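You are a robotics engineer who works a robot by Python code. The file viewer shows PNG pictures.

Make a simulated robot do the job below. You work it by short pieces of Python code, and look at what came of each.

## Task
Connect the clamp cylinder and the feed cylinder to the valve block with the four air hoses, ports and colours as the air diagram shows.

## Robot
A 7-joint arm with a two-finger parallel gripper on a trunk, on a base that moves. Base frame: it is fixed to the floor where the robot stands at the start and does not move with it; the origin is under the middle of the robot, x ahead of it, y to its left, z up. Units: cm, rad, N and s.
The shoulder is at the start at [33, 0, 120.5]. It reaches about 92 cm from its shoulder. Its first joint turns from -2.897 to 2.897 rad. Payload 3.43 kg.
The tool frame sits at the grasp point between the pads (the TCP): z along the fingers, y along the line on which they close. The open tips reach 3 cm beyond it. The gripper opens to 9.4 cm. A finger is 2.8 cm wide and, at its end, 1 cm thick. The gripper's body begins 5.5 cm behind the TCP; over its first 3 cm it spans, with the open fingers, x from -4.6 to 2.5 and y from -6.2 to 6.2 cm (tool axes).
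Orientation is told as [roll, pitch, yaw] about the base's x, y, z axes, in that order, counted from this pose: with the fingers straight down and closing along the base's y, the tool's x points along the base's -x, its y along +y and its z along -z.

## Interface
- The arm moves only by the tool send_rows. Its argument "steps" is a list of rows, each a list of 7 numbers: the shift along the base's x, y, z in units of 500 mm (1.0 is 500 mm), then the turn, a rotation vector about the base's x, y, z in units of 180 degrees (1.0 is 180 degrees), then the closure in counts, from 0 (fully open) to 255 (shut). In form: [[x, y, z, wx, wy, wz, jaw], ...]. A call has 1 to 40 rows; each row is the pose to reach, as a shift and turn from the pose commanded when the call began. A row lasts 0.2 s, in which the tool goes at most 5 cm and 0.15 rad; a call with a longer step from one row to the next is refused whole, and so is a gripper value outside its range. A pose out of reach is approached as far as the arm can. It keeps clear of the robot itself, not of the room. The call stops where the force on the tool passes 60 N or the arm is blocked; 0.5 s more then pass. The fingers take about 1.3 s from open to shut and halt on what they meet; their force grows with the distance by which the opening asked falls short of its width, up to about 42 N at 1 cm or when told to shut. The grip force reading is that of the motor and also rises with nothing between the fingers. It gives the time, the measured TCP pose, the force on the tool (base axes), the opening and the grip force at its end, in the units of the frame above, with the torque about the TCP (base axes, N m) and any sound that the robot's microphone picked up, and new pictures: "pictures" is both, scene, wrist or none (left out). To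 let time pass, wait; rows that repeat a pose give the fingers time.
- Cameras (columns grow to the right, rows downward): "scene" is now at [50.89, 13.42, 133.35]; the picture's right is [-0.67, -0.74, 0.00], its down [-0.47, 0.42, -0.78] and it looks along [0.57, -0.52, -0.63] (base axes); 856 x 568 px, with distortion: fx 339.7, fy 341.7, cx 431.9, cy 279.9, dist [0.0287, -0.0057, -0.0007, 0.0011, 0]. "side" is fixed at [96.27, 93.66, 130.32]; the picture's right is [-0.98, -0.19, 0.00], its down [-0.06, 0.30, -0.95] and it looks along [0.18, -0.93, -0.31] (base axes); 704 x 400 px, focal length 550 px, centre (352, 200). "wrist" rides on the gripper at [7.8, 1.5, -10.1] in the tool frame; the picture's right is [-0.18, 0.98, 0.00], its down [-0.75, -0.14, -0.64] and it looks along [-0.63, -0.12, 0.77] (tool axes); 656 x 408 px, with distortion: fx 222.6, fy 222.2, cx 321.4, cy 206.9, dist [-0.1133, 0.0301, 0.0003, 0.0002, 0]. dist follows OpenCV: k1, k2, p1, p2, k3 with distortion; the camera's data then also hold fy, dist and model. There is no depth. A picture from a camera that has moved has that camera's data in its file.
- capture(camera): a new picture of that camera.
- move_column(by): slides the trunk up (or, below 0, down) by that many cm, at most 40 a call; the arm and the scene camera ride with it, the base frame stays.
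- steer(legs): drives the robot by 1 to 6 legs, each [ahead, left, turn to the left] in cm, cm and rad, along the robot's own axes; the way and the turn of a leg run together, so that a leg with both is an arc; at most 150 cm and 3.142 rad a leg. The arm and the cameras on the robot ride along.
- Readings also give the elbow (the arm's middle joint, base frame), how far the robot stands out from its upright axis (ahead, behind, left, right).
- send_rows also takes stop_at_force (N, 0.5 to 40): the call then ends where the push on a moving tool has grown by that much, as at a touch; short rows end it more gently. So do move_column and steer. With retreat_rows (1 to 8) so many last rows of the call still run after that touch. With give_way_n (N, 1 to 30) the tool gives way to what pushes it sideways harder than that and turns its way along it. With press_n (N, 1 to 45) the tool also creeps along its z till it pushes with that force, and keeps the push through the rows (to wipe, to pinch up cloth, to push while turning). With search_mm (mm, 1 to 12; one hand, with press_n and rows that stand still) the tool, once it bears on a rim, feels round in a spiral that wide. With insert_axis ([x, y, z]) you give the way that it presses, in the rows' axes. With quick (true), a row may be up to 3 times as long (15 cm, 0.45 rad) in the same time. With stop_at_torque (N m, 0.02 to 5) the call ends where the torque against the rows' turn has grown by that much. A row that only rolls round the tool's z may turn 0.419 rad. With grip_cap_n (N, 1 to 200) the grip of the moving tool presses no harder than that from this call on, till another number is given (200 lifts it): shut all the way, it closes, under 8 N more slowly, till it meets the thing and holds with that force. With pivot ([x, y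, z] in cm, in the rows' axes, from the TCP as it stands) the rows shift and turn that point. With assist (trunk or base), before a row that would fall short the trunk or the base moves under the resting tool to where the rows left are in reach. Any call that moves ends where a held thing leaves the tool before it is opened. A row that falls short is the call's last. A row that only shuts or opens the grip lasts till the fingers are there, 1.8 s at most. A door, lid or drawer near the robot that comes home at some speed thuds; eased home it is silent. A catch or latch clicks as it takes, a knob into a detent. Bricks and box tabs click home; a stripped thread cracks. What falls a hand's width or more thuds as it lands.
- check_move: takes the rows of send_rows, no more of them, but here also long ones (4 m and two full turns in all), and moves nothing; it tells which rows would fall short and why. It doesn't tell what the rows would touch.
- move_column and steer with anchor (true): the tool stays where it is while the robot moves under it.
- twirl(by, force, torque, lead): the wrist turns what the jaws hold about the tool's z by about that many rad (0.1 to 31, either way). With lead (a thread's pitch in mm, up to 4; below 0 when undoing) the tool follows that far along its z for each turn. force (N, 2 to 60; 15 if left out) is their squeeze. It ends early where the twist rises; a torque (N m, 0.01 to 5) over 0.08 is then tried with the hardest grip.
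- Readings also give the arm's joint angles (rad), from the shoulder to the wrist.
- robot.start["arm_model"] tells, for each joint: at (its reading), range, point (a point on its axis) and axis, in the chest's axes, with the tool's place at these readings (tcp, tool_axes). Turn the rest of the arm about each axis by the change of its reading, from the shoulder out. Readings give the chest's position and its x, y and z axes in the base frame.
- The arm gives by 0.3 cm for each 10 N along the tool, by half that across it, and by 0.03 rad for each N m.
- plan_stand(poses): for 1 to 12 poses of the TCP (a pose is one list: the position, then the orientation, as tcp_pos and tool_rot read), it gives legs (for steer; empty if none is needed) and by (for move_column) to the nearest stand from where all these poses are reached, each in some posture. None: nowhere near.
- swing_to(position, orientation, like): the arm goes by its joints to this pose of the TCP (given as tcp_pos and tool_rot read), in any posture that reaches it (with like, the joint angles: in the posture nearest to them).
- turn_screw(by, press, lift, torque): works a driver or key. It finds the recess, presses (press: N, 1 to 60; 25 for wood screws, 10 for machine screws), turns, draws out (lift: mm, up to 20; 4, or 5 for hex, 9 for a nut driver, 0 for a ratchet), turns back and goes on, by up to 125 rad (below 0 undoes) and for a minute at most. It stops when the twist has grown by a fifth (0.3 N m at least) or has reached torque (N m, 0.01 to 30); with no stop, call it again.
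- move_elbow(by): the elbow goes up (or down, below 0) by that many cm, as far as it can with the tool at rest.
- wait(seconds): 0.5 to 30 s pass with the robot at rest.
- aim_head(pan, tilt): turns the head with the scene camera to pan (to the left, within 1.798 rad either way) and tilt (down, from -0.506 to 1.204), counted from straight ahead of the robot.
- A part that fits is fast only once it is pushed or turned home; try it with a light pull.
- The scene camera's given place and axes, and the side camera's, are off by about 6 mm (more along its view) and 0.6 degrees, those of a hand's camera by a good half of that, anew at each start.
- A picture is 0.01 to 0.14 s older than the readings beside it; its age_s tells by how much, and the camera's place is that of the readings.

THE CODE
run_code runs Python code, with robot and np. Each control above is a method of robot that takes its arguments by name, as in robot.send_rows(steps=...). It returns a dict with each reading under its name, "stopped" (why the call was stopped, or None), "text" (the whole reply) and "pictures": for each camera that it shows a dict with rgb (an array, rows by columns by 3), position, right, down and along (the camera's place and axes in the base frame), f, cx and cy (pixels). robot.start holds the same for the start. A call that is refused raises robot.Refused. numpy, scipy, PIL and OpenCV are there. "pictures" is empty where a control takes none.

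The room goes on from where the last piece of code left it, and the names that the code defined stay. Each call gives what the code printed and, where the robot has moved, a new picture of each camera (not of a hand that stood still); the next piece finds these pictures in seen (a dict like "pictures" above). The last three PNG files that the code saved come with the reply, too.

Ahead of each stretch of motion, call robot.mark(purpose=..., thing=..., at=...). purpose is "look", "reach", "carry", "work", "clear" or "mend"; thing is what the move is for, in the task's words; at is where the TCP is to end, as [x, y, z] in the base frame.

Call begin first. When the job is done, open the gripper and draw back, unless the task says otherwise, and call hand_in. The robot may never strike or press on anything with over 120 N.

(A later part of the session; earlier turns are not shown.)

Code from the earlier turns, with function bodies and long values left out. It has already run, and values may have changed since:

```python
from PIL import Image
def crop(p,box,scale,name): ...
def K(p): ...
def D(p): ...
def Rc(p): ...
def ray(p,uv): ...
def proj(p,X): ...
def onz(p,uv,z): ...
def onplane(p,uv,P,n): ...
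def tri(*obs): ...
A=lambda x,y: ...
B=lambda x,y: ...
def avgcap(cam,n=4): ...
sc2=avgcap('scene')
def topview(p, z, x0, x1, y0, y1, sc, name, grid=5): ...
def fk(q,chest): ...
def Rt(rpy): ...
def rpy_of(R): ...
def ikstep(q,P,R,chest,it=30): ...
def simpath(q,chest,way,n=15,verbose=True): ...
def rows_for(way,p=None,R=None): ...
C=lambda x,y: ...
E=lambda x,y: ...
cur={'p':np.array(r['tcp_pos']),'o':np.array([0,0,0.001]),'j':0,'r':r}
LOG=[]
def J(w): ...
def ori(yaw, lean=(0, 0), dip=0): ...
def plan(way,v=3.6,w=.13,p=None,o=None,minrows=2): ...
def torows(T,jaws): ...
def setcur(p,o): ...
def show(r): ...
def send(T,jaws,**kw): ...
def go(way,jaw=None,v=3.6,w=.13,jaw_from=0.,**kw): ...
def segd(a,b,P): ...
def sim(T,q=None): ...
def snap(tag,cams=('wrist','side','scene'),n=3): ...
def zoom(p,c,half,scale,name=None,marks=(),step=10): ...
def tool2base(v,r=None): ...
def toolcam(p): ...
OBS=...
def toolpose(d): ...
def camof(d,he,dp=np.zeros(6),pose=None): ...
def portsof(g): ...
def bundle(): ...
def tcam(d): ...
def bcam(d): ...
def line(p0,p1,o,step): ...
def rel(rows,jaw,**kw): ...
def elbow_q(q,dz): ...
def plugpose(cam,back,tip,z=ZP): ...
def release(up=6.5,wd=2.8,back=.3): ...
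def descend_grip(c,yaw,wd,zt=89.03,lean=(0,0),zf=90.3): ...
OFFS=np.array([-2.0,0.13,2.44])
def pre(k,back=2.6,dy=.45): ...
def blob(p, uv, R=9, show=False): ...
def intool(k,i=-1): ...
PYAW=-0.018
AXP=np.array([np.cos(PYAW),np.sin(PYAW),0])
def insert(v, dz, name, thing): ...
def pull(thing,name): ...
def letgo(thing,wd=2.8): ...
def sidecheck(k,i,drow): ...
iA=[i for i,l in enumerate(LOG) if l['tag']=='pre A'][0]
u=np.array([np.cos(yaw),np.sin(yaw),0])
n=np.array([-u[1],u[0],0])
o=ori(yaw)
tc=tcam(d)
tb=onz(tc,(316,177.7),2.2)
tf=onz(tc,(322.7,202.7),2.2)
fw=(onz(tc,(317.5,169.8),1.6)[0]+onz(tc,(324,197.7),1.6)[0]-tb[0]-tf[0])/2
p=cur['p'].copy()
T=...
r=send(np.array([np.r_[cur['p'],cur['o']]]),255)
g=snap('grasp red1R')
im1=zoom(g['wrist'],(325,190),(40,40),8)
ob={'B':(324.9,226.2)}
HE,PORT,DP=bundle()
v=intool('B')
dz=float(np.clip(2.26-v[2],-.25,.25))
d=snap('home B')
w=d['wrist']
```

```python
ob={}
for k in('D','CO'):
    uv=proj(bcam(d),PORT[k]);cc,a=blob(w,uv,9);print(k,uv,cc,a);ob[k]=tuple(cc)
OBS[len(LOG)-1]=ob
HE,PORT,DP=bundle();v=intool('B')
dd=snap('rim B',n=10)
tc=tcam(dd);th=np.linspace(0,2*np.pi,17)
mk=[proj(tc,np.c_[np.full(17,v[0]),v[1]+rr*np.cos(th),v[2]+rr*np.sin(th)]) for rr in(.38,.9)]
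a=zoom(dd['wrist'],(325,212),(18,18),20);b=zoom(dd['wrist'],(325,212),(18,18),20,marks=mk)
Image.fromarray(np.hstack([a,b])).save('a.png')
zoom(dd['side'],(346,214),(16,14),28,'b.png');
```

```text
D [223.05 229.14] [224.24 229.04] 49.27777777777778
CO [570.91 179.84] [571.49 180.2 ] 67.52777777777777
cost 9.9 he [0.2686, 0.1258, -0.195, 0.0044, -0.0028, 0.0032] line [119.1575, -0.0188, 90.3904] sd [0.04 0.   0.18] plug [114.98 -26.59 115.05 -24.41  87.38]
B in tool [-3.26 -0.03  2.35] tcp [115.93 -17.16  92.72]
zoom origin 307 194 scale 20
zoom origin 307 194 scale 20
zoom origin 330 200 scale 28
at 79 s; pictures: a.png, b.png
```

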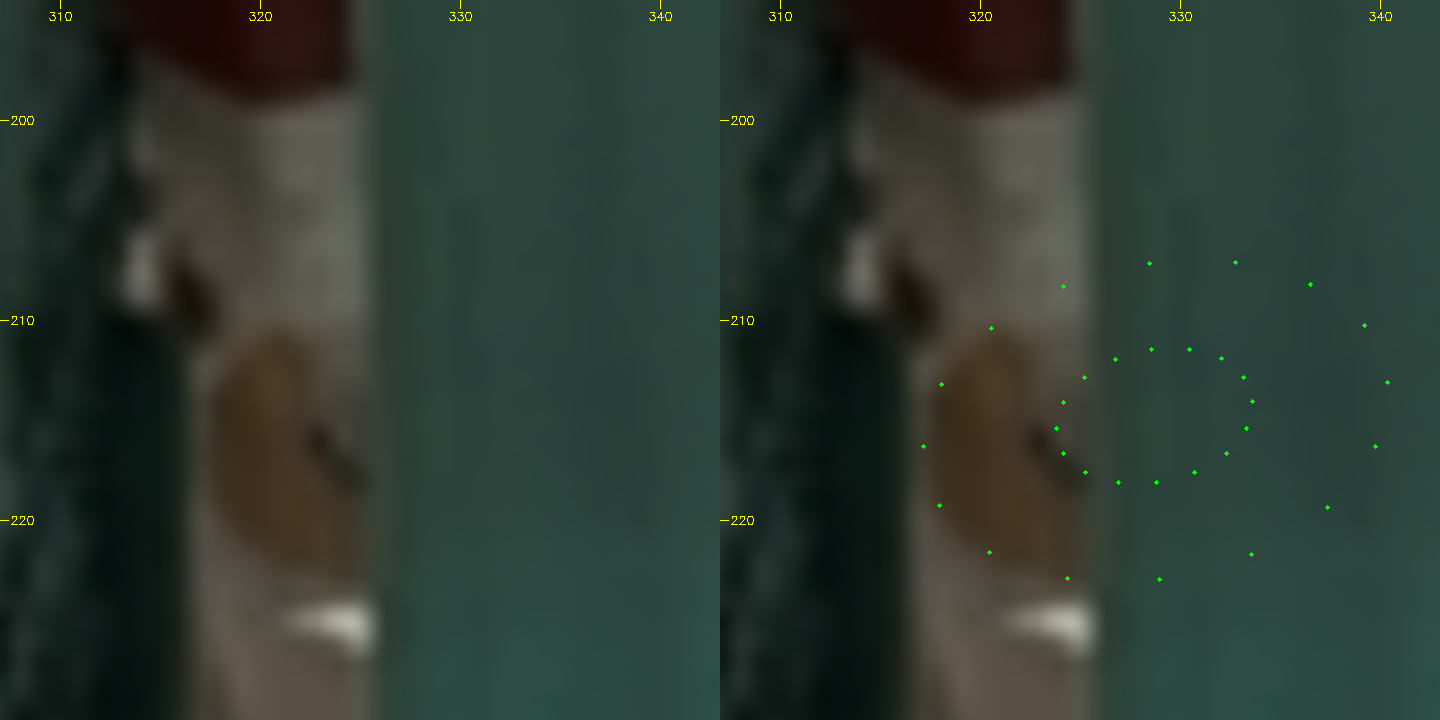

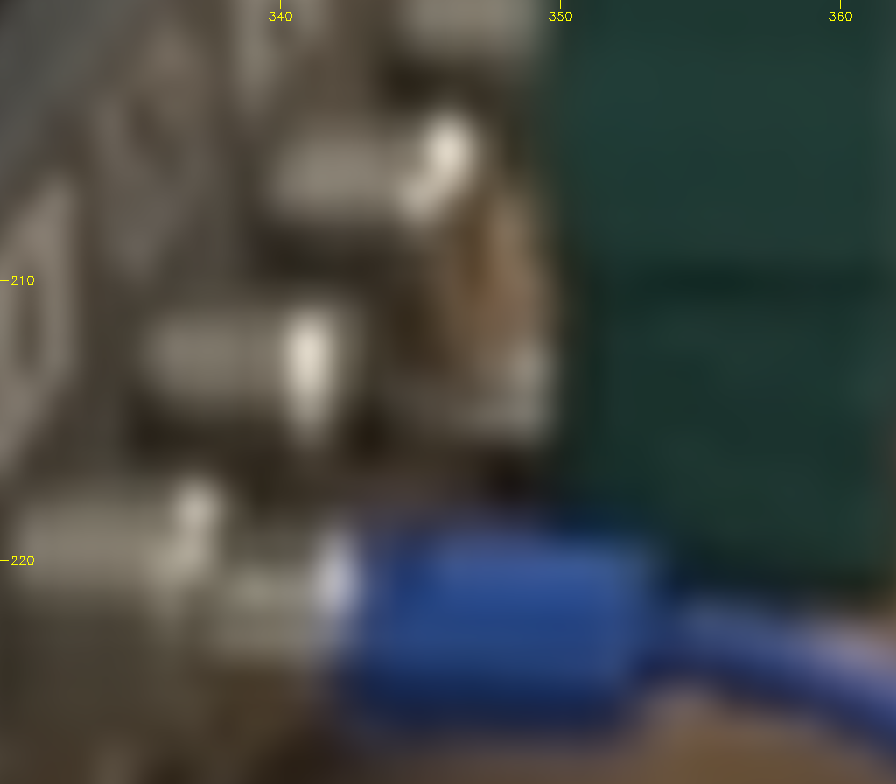

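```python
x0=np.array(cur['r']['tcp_pos'])
r=send(np.array([np.r_[cur['p']+[0,-.04,.08],cur['o']]]*4),255,press_n=20,search_mm=2,insert_axis=[float(x) for x in AXP]);print(r['text'][-400:])
print('went',(np.array(r['tcp_pos'])-x0))
d=snap('B2');w=d['wrist']
zoom(w,(345,200),(60,40),8,'a.png');
```

```text
stopped stopped in row 4: it sank and bears again, or is held from two sides; the commanded pose is now the measured one | tcp [117.3, -17.26, 93.07] [0.015, 0.097, -0.022] F [-2.1, -0.3, 0.1] T [0.01, -0.18, -0.04] w 1.36 g 42.1 
  elbow [101.37, 8.33, 123.47] q [-0.949, 1.103, 1.911, 1.667, -1.121, -1.389, -0.831] chest [79.62, -15.87, 141.05]
   {'mean force': [-10.76, 1.31, 2.19], "joints allow a turn about the tool's z of": [3.84, -2.793], 'the tool went since the first touch': [1.16, -0.02, 0.29], 'heard': 'snap', 'stopped in row 4': 'it sank and bears again, or is held from two sides; the commanded pose is now the measured one'}
 travel left (down, up): [-60.5, 0.5]
robot x, y, heading: [46.71, -16.08, 0.002]
stands out: [83.0, 45.0, 32.1, 31.1]
chest position: [79.62, -15.87, 141.05]
chest axes: [[1.0, 0.0008, -0.0001], [-0.0008, 1.0, -0.0001], [0.0001, 0.0001, 1.0]]
head pan, tilt: [-0.752, 1.199]
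heard: snap
stopped in row 4: it sank and bears again, or is held from two sides; the commanded pose is now the measured one
went [ 1.35 -0.19  0.25]
zoom origin 285 160 scale 8
at 83 s; pictures: scene, wrist, side, a.png
```

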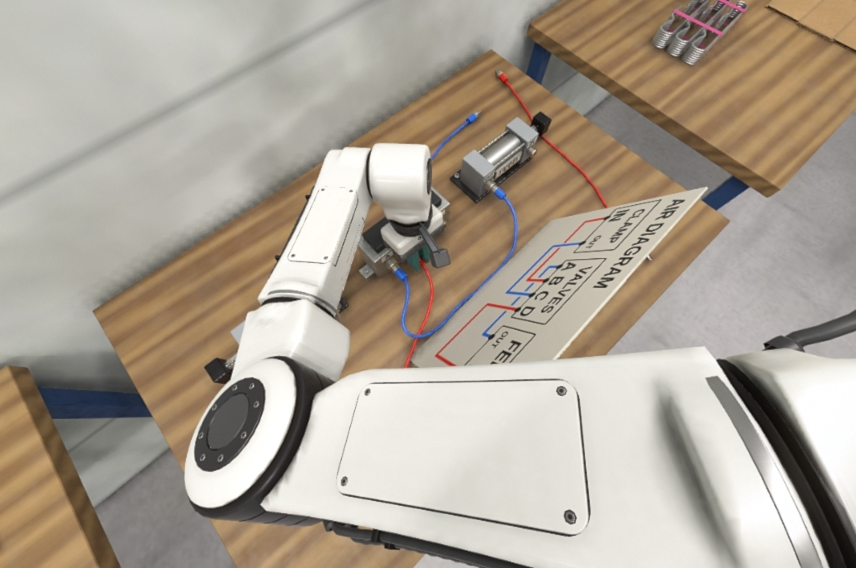

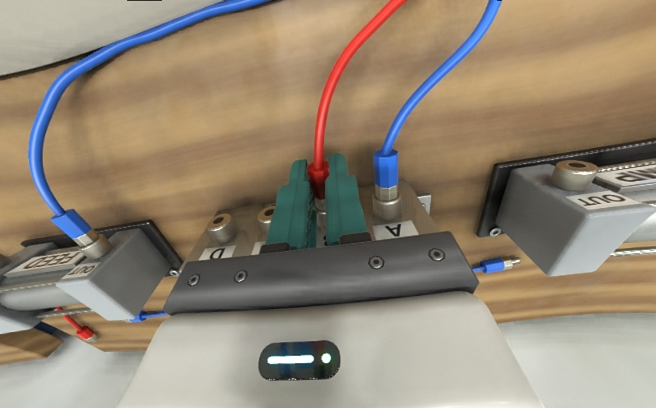

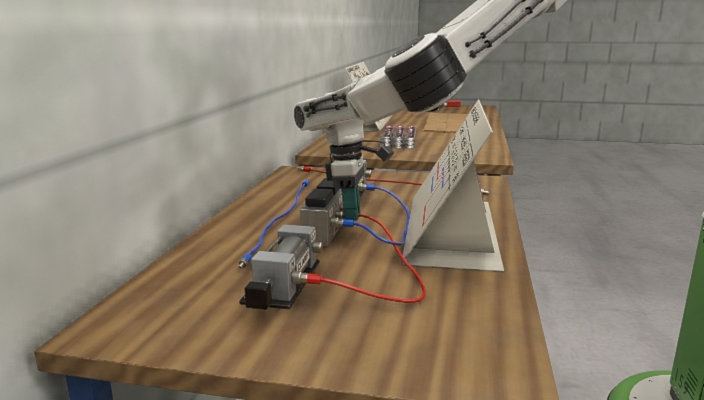

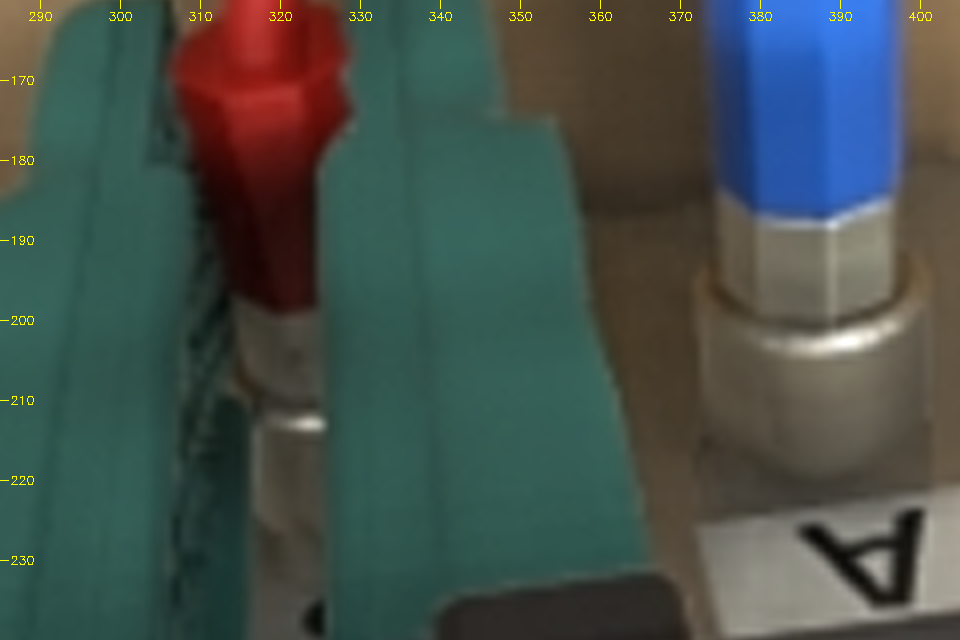

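```python
robot.mark(purpose="work",thing="red air hose, light pull at valve port B",at=[117.2,-17.26,93.0])
xh=np.array(cur['r']['tcp_pos'])
r=rel([-AXP*.2,-AXP*.35],255);print('pull',np.array(r['ft_force'])@AXP,'moved',np.array(r['tcp_pos'])-xh)
cur['p']=cur['p']-np.array(r['ft_force'])/25
if np.array(r['ft_force'])@AXP>3:
    letgo('red air hose at valve port B',2.4)
d=snap('B released');w=d['wrist']
zoom(w,(345,195),(60,40),8,'a.png');
```

```text
stopped None | tcp [117.28, -17.26, 93.05] [0.013, 0.094, -0.022] F [4.4, -0.5, -0.5] T [-0.04, -0.31, -0.06] w 1.36 g 42.6 
  elbow [101.47, 8.38, 123.01] q [-0.953, 1.103, 1.913, 1.672, -1.114, -1.386, -0.833] chest [79.64, -15.87, 141.04]
   {"joints allow a turn about the tool's z of": [3.84, -2.793]}
pull 4.408286733253266 moved [-0.02  0.   -0.02]
stopped None | tcp [117.3, -17.23, 93.12] [0.013, 0.087, -0.022] F [-0.5, -0.3, 1.0] T [-0.06, 0.01, 0.01] w 2.36 g 0.1 
  elbow [101.57, 8.61, 123.41] q [-0.955, 1.103, 1.913, 1.676, -1.11, -1.386, -0.834] chest [79.61, -15.86, 141.05]
   {'mean force': [-0.41, -0.34, -1.54], "joints allow a turn about the tool's z of": [3.84, -2.793]}
zoom origin 285 155 scale 8
at 85 s; pictures: scene, wrist, side, a.png
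```

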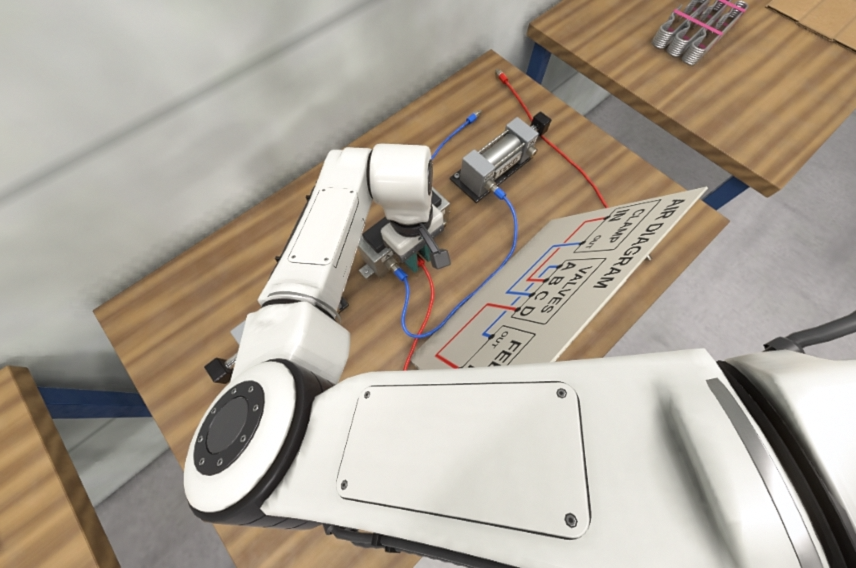

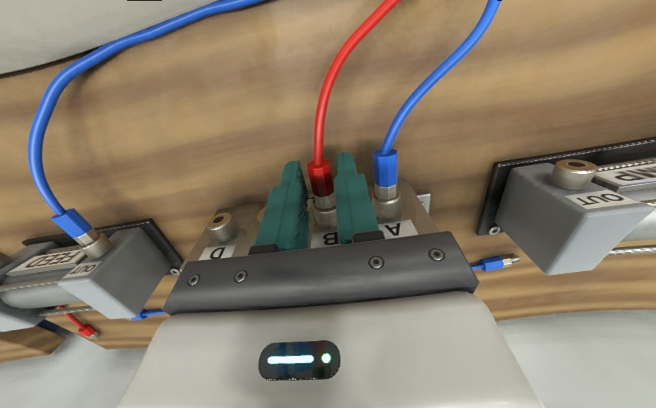

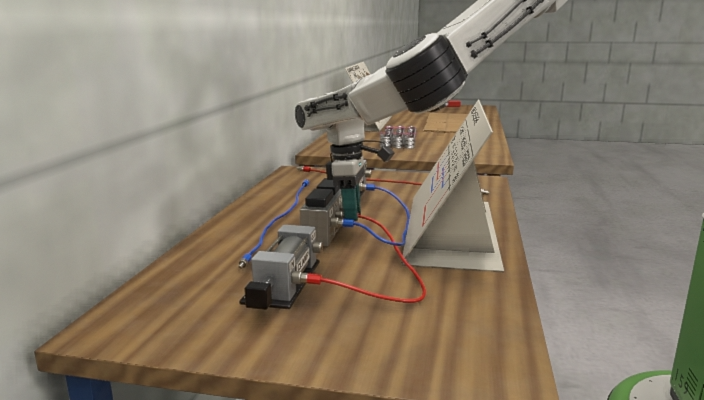

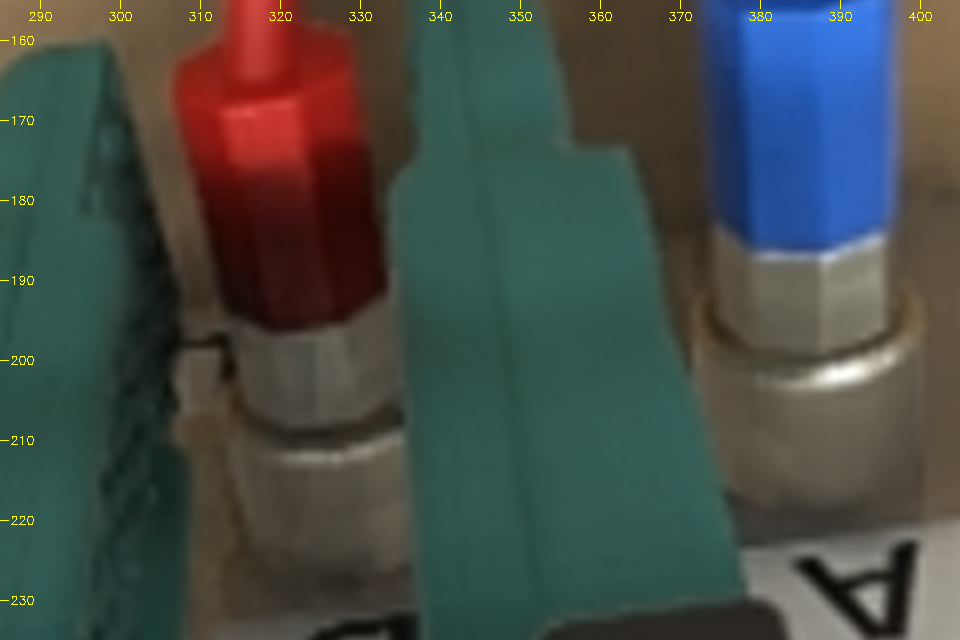

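```python
c,yaw=plugpose(sc2,C(360,661),C(305,705))
c=c+[.3,0,0]
robot.mark(purpose="reach",thing="second blue air hose, first plug",at=[float(c[0]),float(c[1]),89])
p=cur['p']
way=[(p+[-.3,0,4.5],ori(0,dip=.03)),([120,-11.5,101.5],ori(.4)),([131,-2,100.5],ori(1.3)),([c[0],c[1],93.2],ori(yaw))]
T=plan(way);print(T[:,:3]);sim(T)
print(robot.check_move(steps=torows(T,[cur['j']]*len(T)))['text'])
```

```text
centre [134.43   0.68  86.6 ] yaw 1.608 len 4.52
[[116.95 -17.24  94.43]
 [116.81 -17.24  97.16]
 [117.48 -15.86  99.72]
 [118.52 -13.89 100.87]
 [119.64 -12.02 101.45]
 [120.89 -10.42 101.49]
 [122.31  -8.93 101.45]
 [123.86  -7.51 101.37]
 [125.51  -6.16 101.25]
 [127.19  -4.86 101.09]
 [128.87  -3.6  100.87]
 [130.5   -2.38 100.6 ]
 [132.07  -1.19  99.47]
 [133.48  -0.18  96.42]
 [134.3    0.39  94.27]
 [134.73   0.68  93.2 ]]
rows 16 dist to card upper/fore/hand/finger/cam [17.93 19.11 17.68 12.69 14.32] elbow [103.59   6.46 123.27] q [-0.86  1.06  1.49  0.91 -1.11 -1.33 -1.69] err 0.000
every row is in reach
at 85 s; pictures: scene, wrist, side
```

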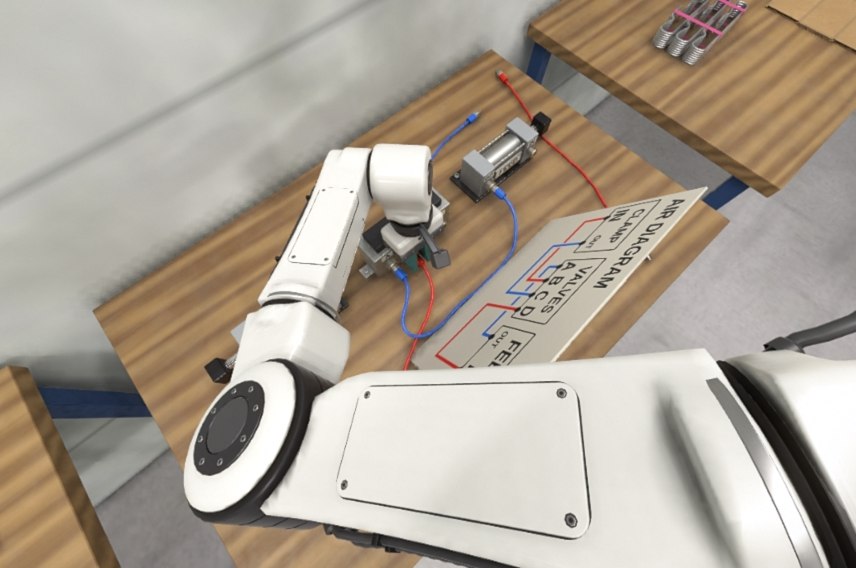

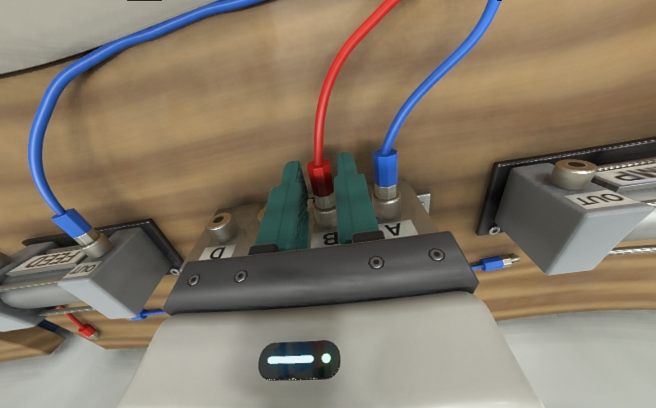

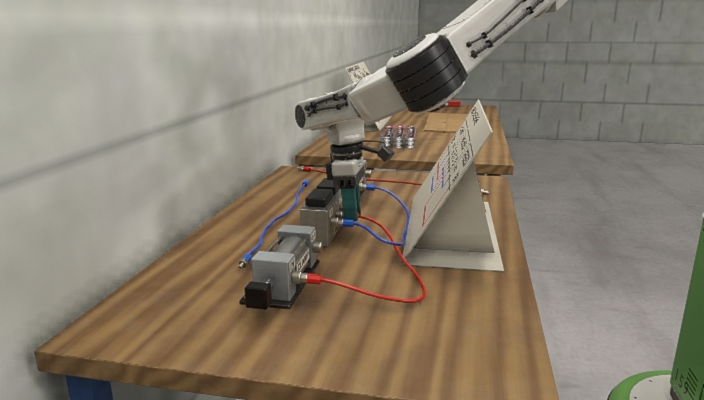

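```python
go(way,jaw=J(3.0),jaw_from=.3)
d=snap('above blue2L');w=d['wrist']
a=zoom(w,(325,160),(50,50),9,'a.png');
zoom(d['side'],(345,220),(40,30),12,'b.png');
```

```text
stopped None | tcp [134.58, 0.8, 93.12] [0.004, 0.006, 1.609] F [0.0, 0.3, -0.4] T [0.03, 0.0, -0.01] w 2.96 g 0.0 
  elbow [103.83, 6.63, 123.09] q [-0.866, 1.059, 1.484, 0.911, -1.115, -1.33, -1.688] chest [79.6, -15.85, 141.05]
   {"joints allow a turn about the tool's z of": [4.712, -1.396]}
zoom origin 275 110 scale 9
zoom origin 305 190 scale 12
at 89 s; pictures: scene, wrist, side, a.png, b.png
```

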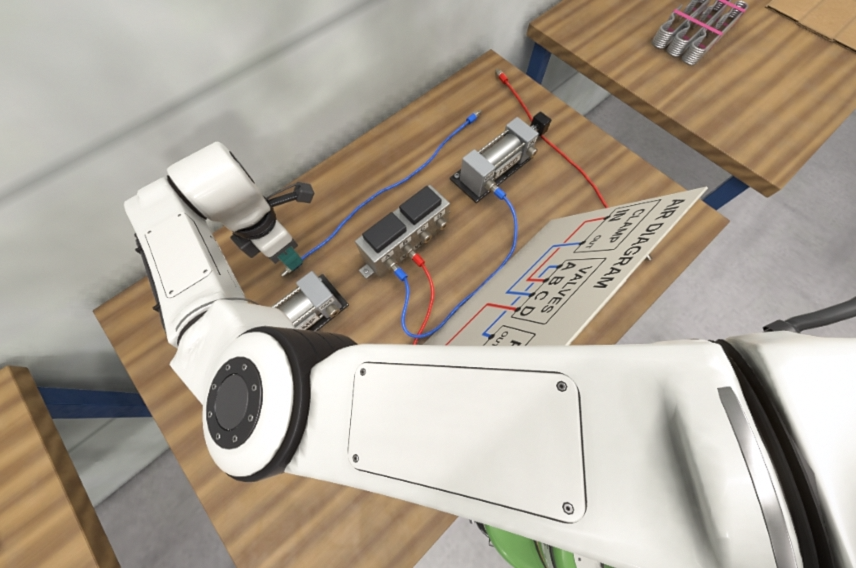

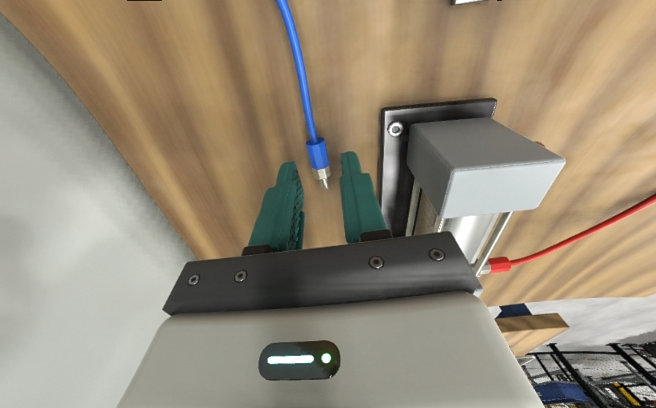

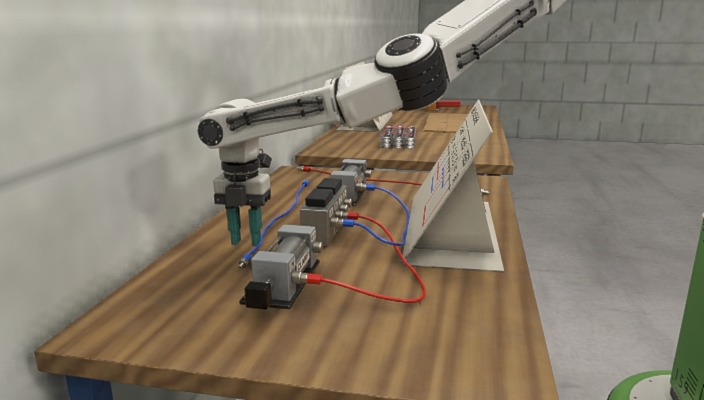

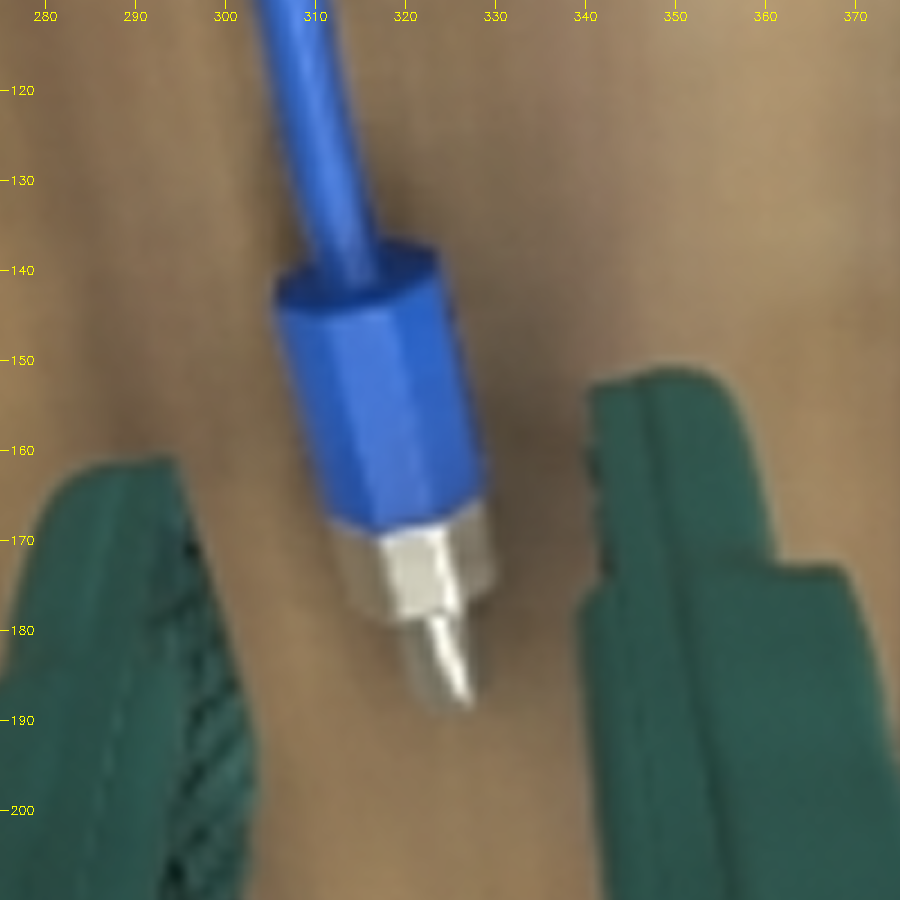

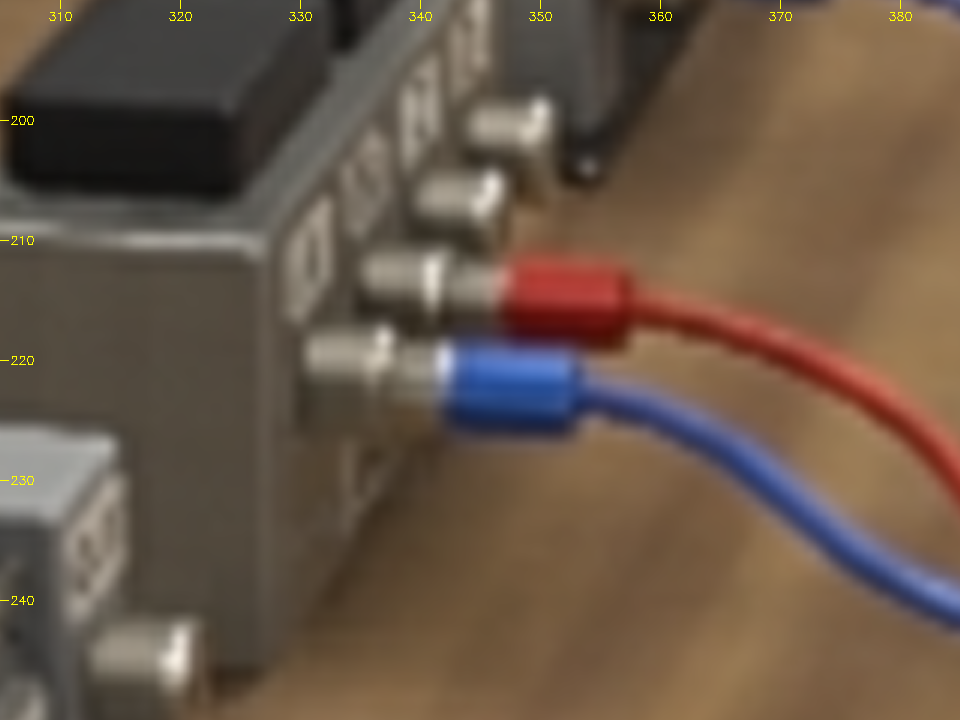

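```python
c,yaw=plugpose(bcam(d),(314.7,140.6),(325,189),z=86.65)
r=descend_grip(c,yaw,3.0,zt=89.05)
g=snap('grasp blue2L');zoom(g['wrist'],(325,190),(40,40),8,'a.png')
way=[([134.3,2.5,94],ori(1.65)),([130.5,5,98.3],ori(1.8)),([121,5.5,98.3],ori(1.7)),([113,4,96],ori(1.0)),([112.8,2,93.3],ori(.35)),(pre('CO'),ori(PYAW))]
T=plan(way,v=2.5);q=sim(T)
for k in range(4,len(T),4): sim(T[:k])
```

```text
centre [134.89   0.97  86.65] yaw 1.603 len 4.80
stopped None | tcp [134.7, 1.06, 90.32] [0.001, 0.006, 1.608] F [1.0, -0.2, -0.2] T [-0.02, 0.0, 0.01] w 2.96 g 0.1 
  elbow [103.75, 5.06, 122.08] q [-0.827, 1.025, 1.464, 0.81, -1.1, -1.274, -1.632] chest [79.61, -15.86, 141.04]
   {"joints allow a turn about the tool's z of": [4.538, -1.396]}
stopped None | tcp [134.74, 1.09, 88.81] [0.001, 0.006, 1.608] F [-0.5, -0.2, -0.2] T [0.01, 0.01, 0.01] w 2.96 g 0.0 
  elbow [104.15, 4.35, 121.78] q [-0.806, 1.009, 1.454, 0.759, -1.096, -1.248, -1.607] chest [79.62, -15.86, 141.04]
   {"joints allow a turn about the tool's z of": [4.538, -1.396]}
stopped None | tcp [134.78, 1.09, 88.81] [0.001, 0.003, 1.6] F [0.7, 0.0, 1.0] T [0.02, -0.01, 0.0] w 1.35 g 42.1 
  elbow [104.21, 4.32, 121.77] q [-0.805, 1.009, 1.452, 0.757, -1.096, -1.248, -1.597] chest [79.61, -15.86, 141.04]
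   {'mean force': [-0.01, -0.2, 0.61], "joints allow a turn about the tool's z of": [4.538, -1.396]}
zoom origin 285 150 scale 8
rows 24 dist to card upper/fore/hand/finger/cam [16.96 18.03 14.71 10.81 10.42] elbow [ 88.89  17.19 126.49] q [-1.4   1.21  2.    1.67 -1.14 -1.21 -0.42] err 0.000
rows 4 dist to card upper/fore/hand/finger/cam [16.96 19.24 31.93 30.15 32.55] elbow [101.5    9.01 123.96] q [-0.96  1.08  1.47  1.02 -1.1  -1.4  -1.78] err 0.000
rows 8 dist to card upper/fore/hand/finger/cam [16.96 19.24 27.74 23.64 28.82] elbow [ 92.88  14.02 123.12] q [-1.27  1.07  1.57  1.42 -1.07 -1.49 -1.92] err 0.000
rows 12 dist to card upper/fore/hand/finger/cam [16.96 19.24 20.06 16.2  18.3 ] elbow [ 85.02  16.34 123.05] q [-1.52  1.08  1.76  1.7  -1.06 -1.47 -1.66] err 0.000
rows 16 dist to card upper/fore/hand/finger/cam [16.96 18.46 16.5  12.73 12.32] elbow [ 83.88  17.18 124.29] q [-1.55  1.13  1.89  1.76 -1.07 -1.37 -1.22] err 0.000
rows 20 dist to card upper/fore/hand/finger/cam [16.96 18.03 14.71 10.81 10.42] elbow [ 85.81  17.37 125.3 ] q [-1.49  1.17  1.98  1.74 -1.09 -1.27 -0.78] err 0.000
at 93 s; pictures: scene, wrist, side, a.png
```

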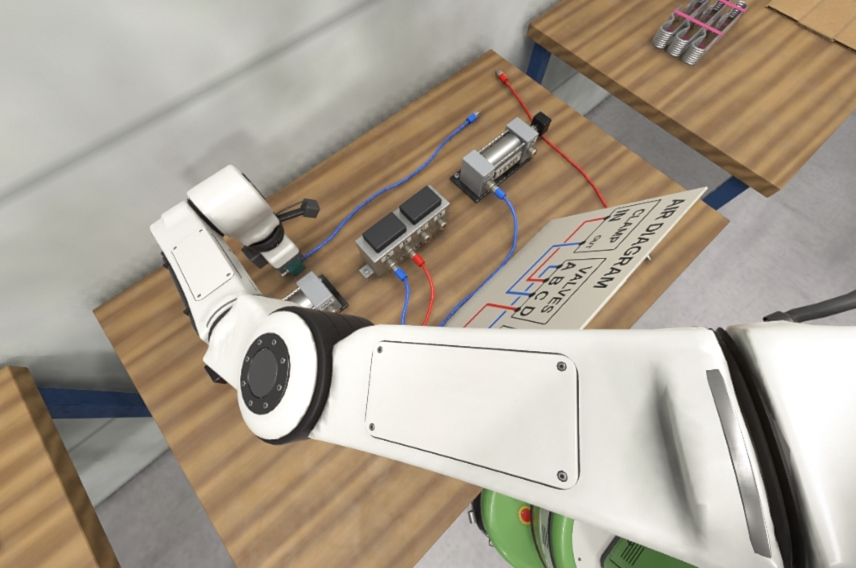

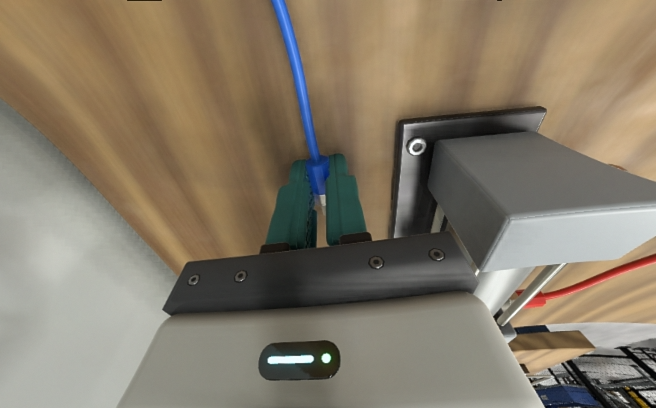

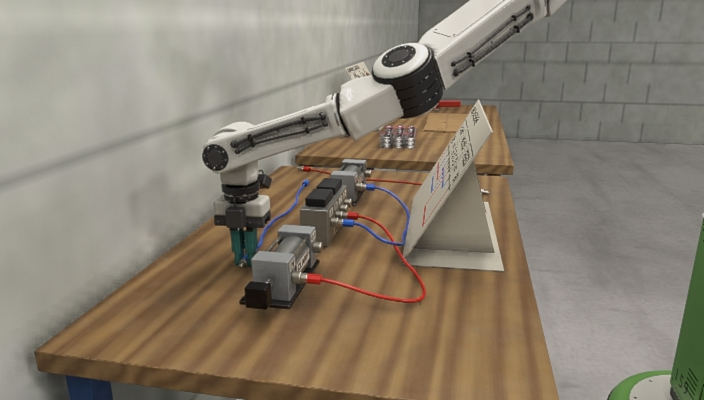

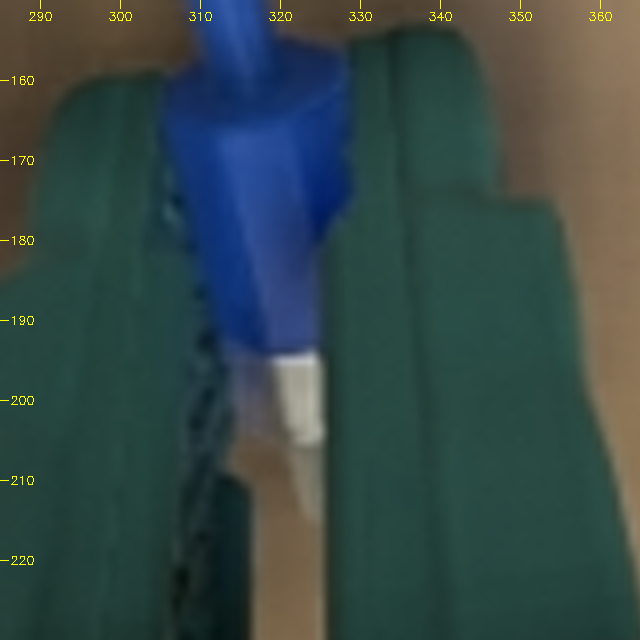

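```python
robot.mark(purpose="carry",thing="second blue air hose, first plug, to CLAMP OUT",at=[float(x) for x in PORT['CO']+OFFS])
way[-1]=(pre('CO',back=2.4)+[0,0,-.08],ori(PYAW))
go(way,v=2.5)
d=snap('pre CO');w=d['wrist']
zoom(w,(325,200),(40,40),10,'a.png',marks=[proj(bcam(d),PORT['CO'])])
zoom(d['side'],(330,248),(25,20),18,'b.png');
```

```text
stopped None | tcp [114.99, 1.71, 92.76] [0.0, 0.006, -0.017] F [-0.7, -0.4, -0.1] T [-0.01, 0.0, 0.01] w 1.35 g 42.7 
  elbow [88.9, 17.08, 126.7] q [-1.388, 1.211, 2.007, 1.656, -1.148, -1.204, -0.412] chest [79.67, -15.91, 141.09]
   {"joints allow a turn about the tool's z of": [2.967, -3.491]}
zoom origin 285 160 scale 10
zoom origin 305 228 scale 18
at 98 s; pictures: scene, wrist, side, a.png, b.png
```

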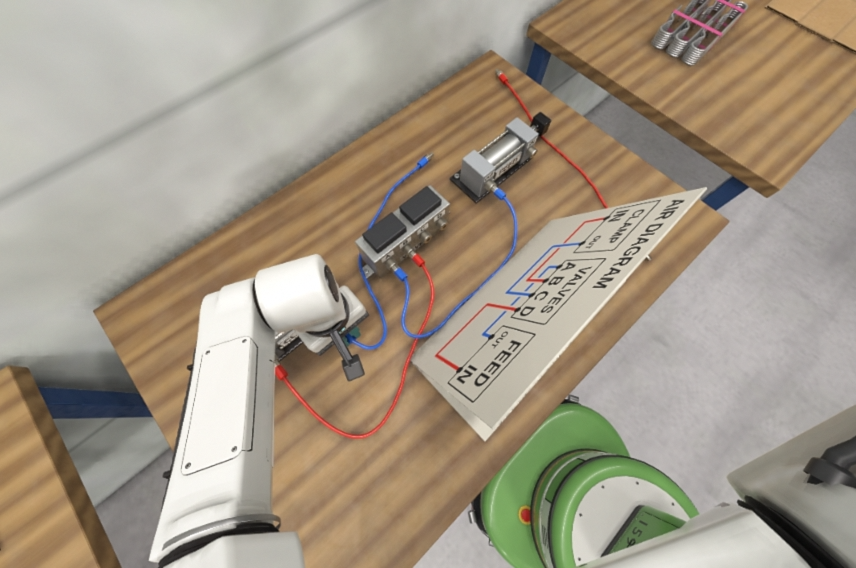

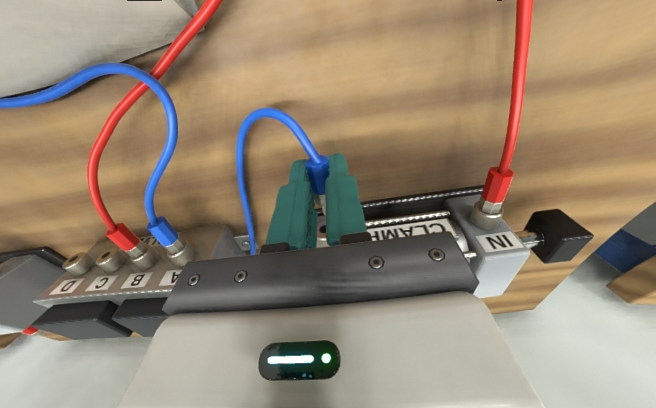

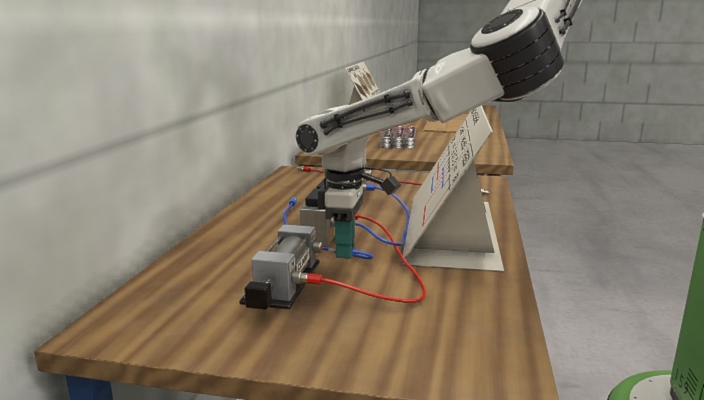

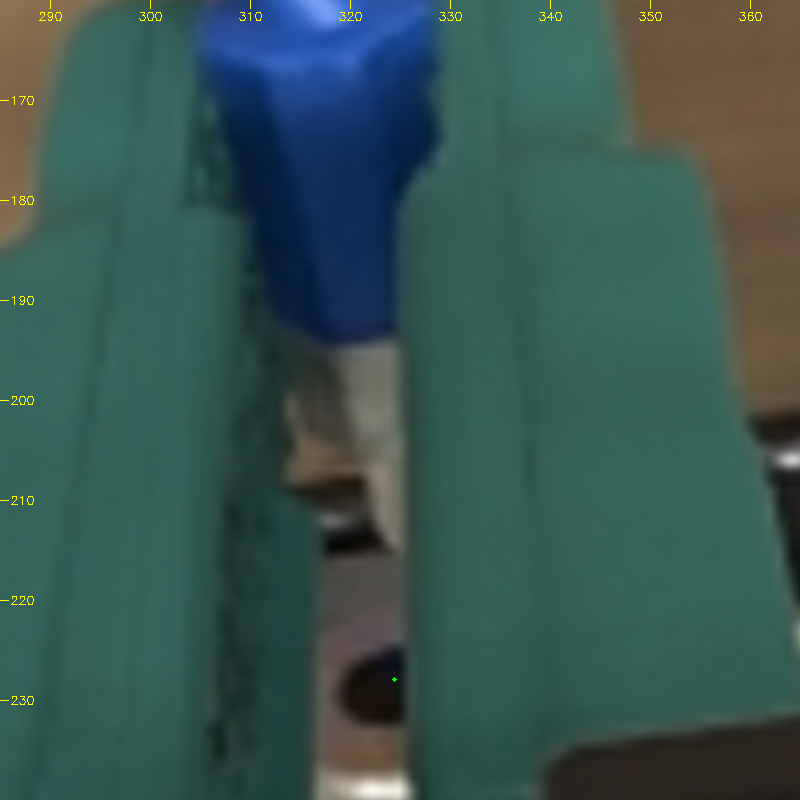

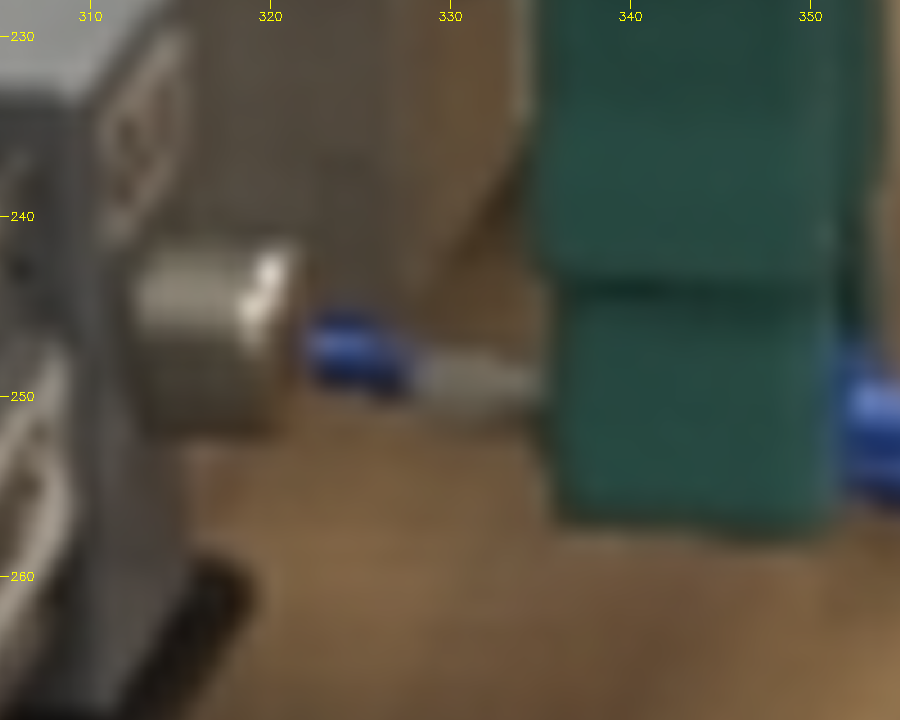

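```python
ob={'CO':(324.1,228.5)}
for k in('C','D'):
    uv=proj(bcam(d),PORT[k]);cc,a=blob(w,uv,6);print(k,uv,cc,a)
    if np.linalg.norm(cc-uv)<3: ob[k]=tuple(cc)
OBS[len(LOG)-1]=ob
HE,PORT,DP=bundle()
sidecheck('CO',-1,2.2)
tc=tcam(d)
for zz in (1.5,1.6,1.7):print(zz,onz(tc,(316.5,165.7),zz),onz(tc,(323,194.2),zz))
```

```text
C [105.79 254.29] [105.14 254.74] 27.52777777777778
D [ 73.4  258.24] [ 72.77 258.61] 32.25
cost 10.1 he [0.2668, 0.1218, -0.1949, 0.0042, -0.0026, 0.003] line [119.1546, -0.0189, 90.3968] sd [0.04 0.   0.18] plug [114.98 -26.59 115.05 -24.41  87.38]
CO in tool [-4.59 -0.62  2.28] tcp [114.99   1.73  92.71]
   expected rows 1.90; nipple lower by 0.06; plug axis z 2.34
1.5 [1.56 0.02 1.5 ] [-0.62  0.01  1.5 ]
1.6 [1.5 0.  1.6] [-0.69 -0.    1.6 ]
1.7 [ 1.45 -0.01  1.7 ] [-0.77 -0.01  1.7 ]
at 98 s; pictures: none, as the robot has not moved
```

```python
v=intool('CO');v[0]-=.25
insert(v,.08,'CLAMP OUT','second blue air hose')
d=snap('home CO');w=d['wrist']
zoom(w,(325,195),(40,40),8,'a.png');
topview(d['scene'],86.6,98,145,-58,20,15,'b.png');
```

```text
CO in tool [-4.59 -0.62  2.28] tcp [114.99   1.73  92.71]
stopped None | tcp [117.18, 1.07, 92.79] [-0.002, 0.011, -0.018] F [-4.3, -1.5, 1.2] T [-0.01, 0.12, 0.01] w 1.35 g 42.2 
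  elbow [91.09, 16.33, 126.55] q [-1.321, 1.215, 1.983, 1.602, -1.18, -1.208, -0.412] chest [79.54, -15.82, 140.92]
   {"joints allow a turn about the tool's z of": [3.491, -3.316]}
left to go 0.64
stopped None | tcp [117.8, 1.05, 92.84] [-0.001, 0.02, -0.016] F [-12.0, -0.4, 3.0] T [0.01, 0.19, 0.0] w 1.35 g 41.8 
  elbow [92.05, 16.2, 126.77] q [-1.3, 1.211, 1.97, 1.573, -1.192, -1.216, -0.4] chest [79.51, -15.82, 140.95]
   {'mean force': [-12.05, -0.68, 3.12], "joints allow a turn about the tool's z of": [3.491, -3.316], 'heard': 'snap'}
left to go 0.02
stopped None | tcp [117.76, 1.05, 92.79] [0.0, 0.001, -0.018] F [8.2, 0.8, -3.7] T [0.02, -0.07, 0.03] w 1.35 g 42.1 
  elbow [91.4, 16.32, 126.74] q [-1.314, 1.211, 1.974, 1.59, -1.176, -1.204, -0.407] chest [79.76, -15.89, 140.8]
   {"joints allow a turn about the tool's z of": [3.491, -3.316]}
pull 8.2 N, moved -0.04
zoom origin 285 155 scale 8
at 102 s; pictures: scene, wrist, side, a.png, b.png
```

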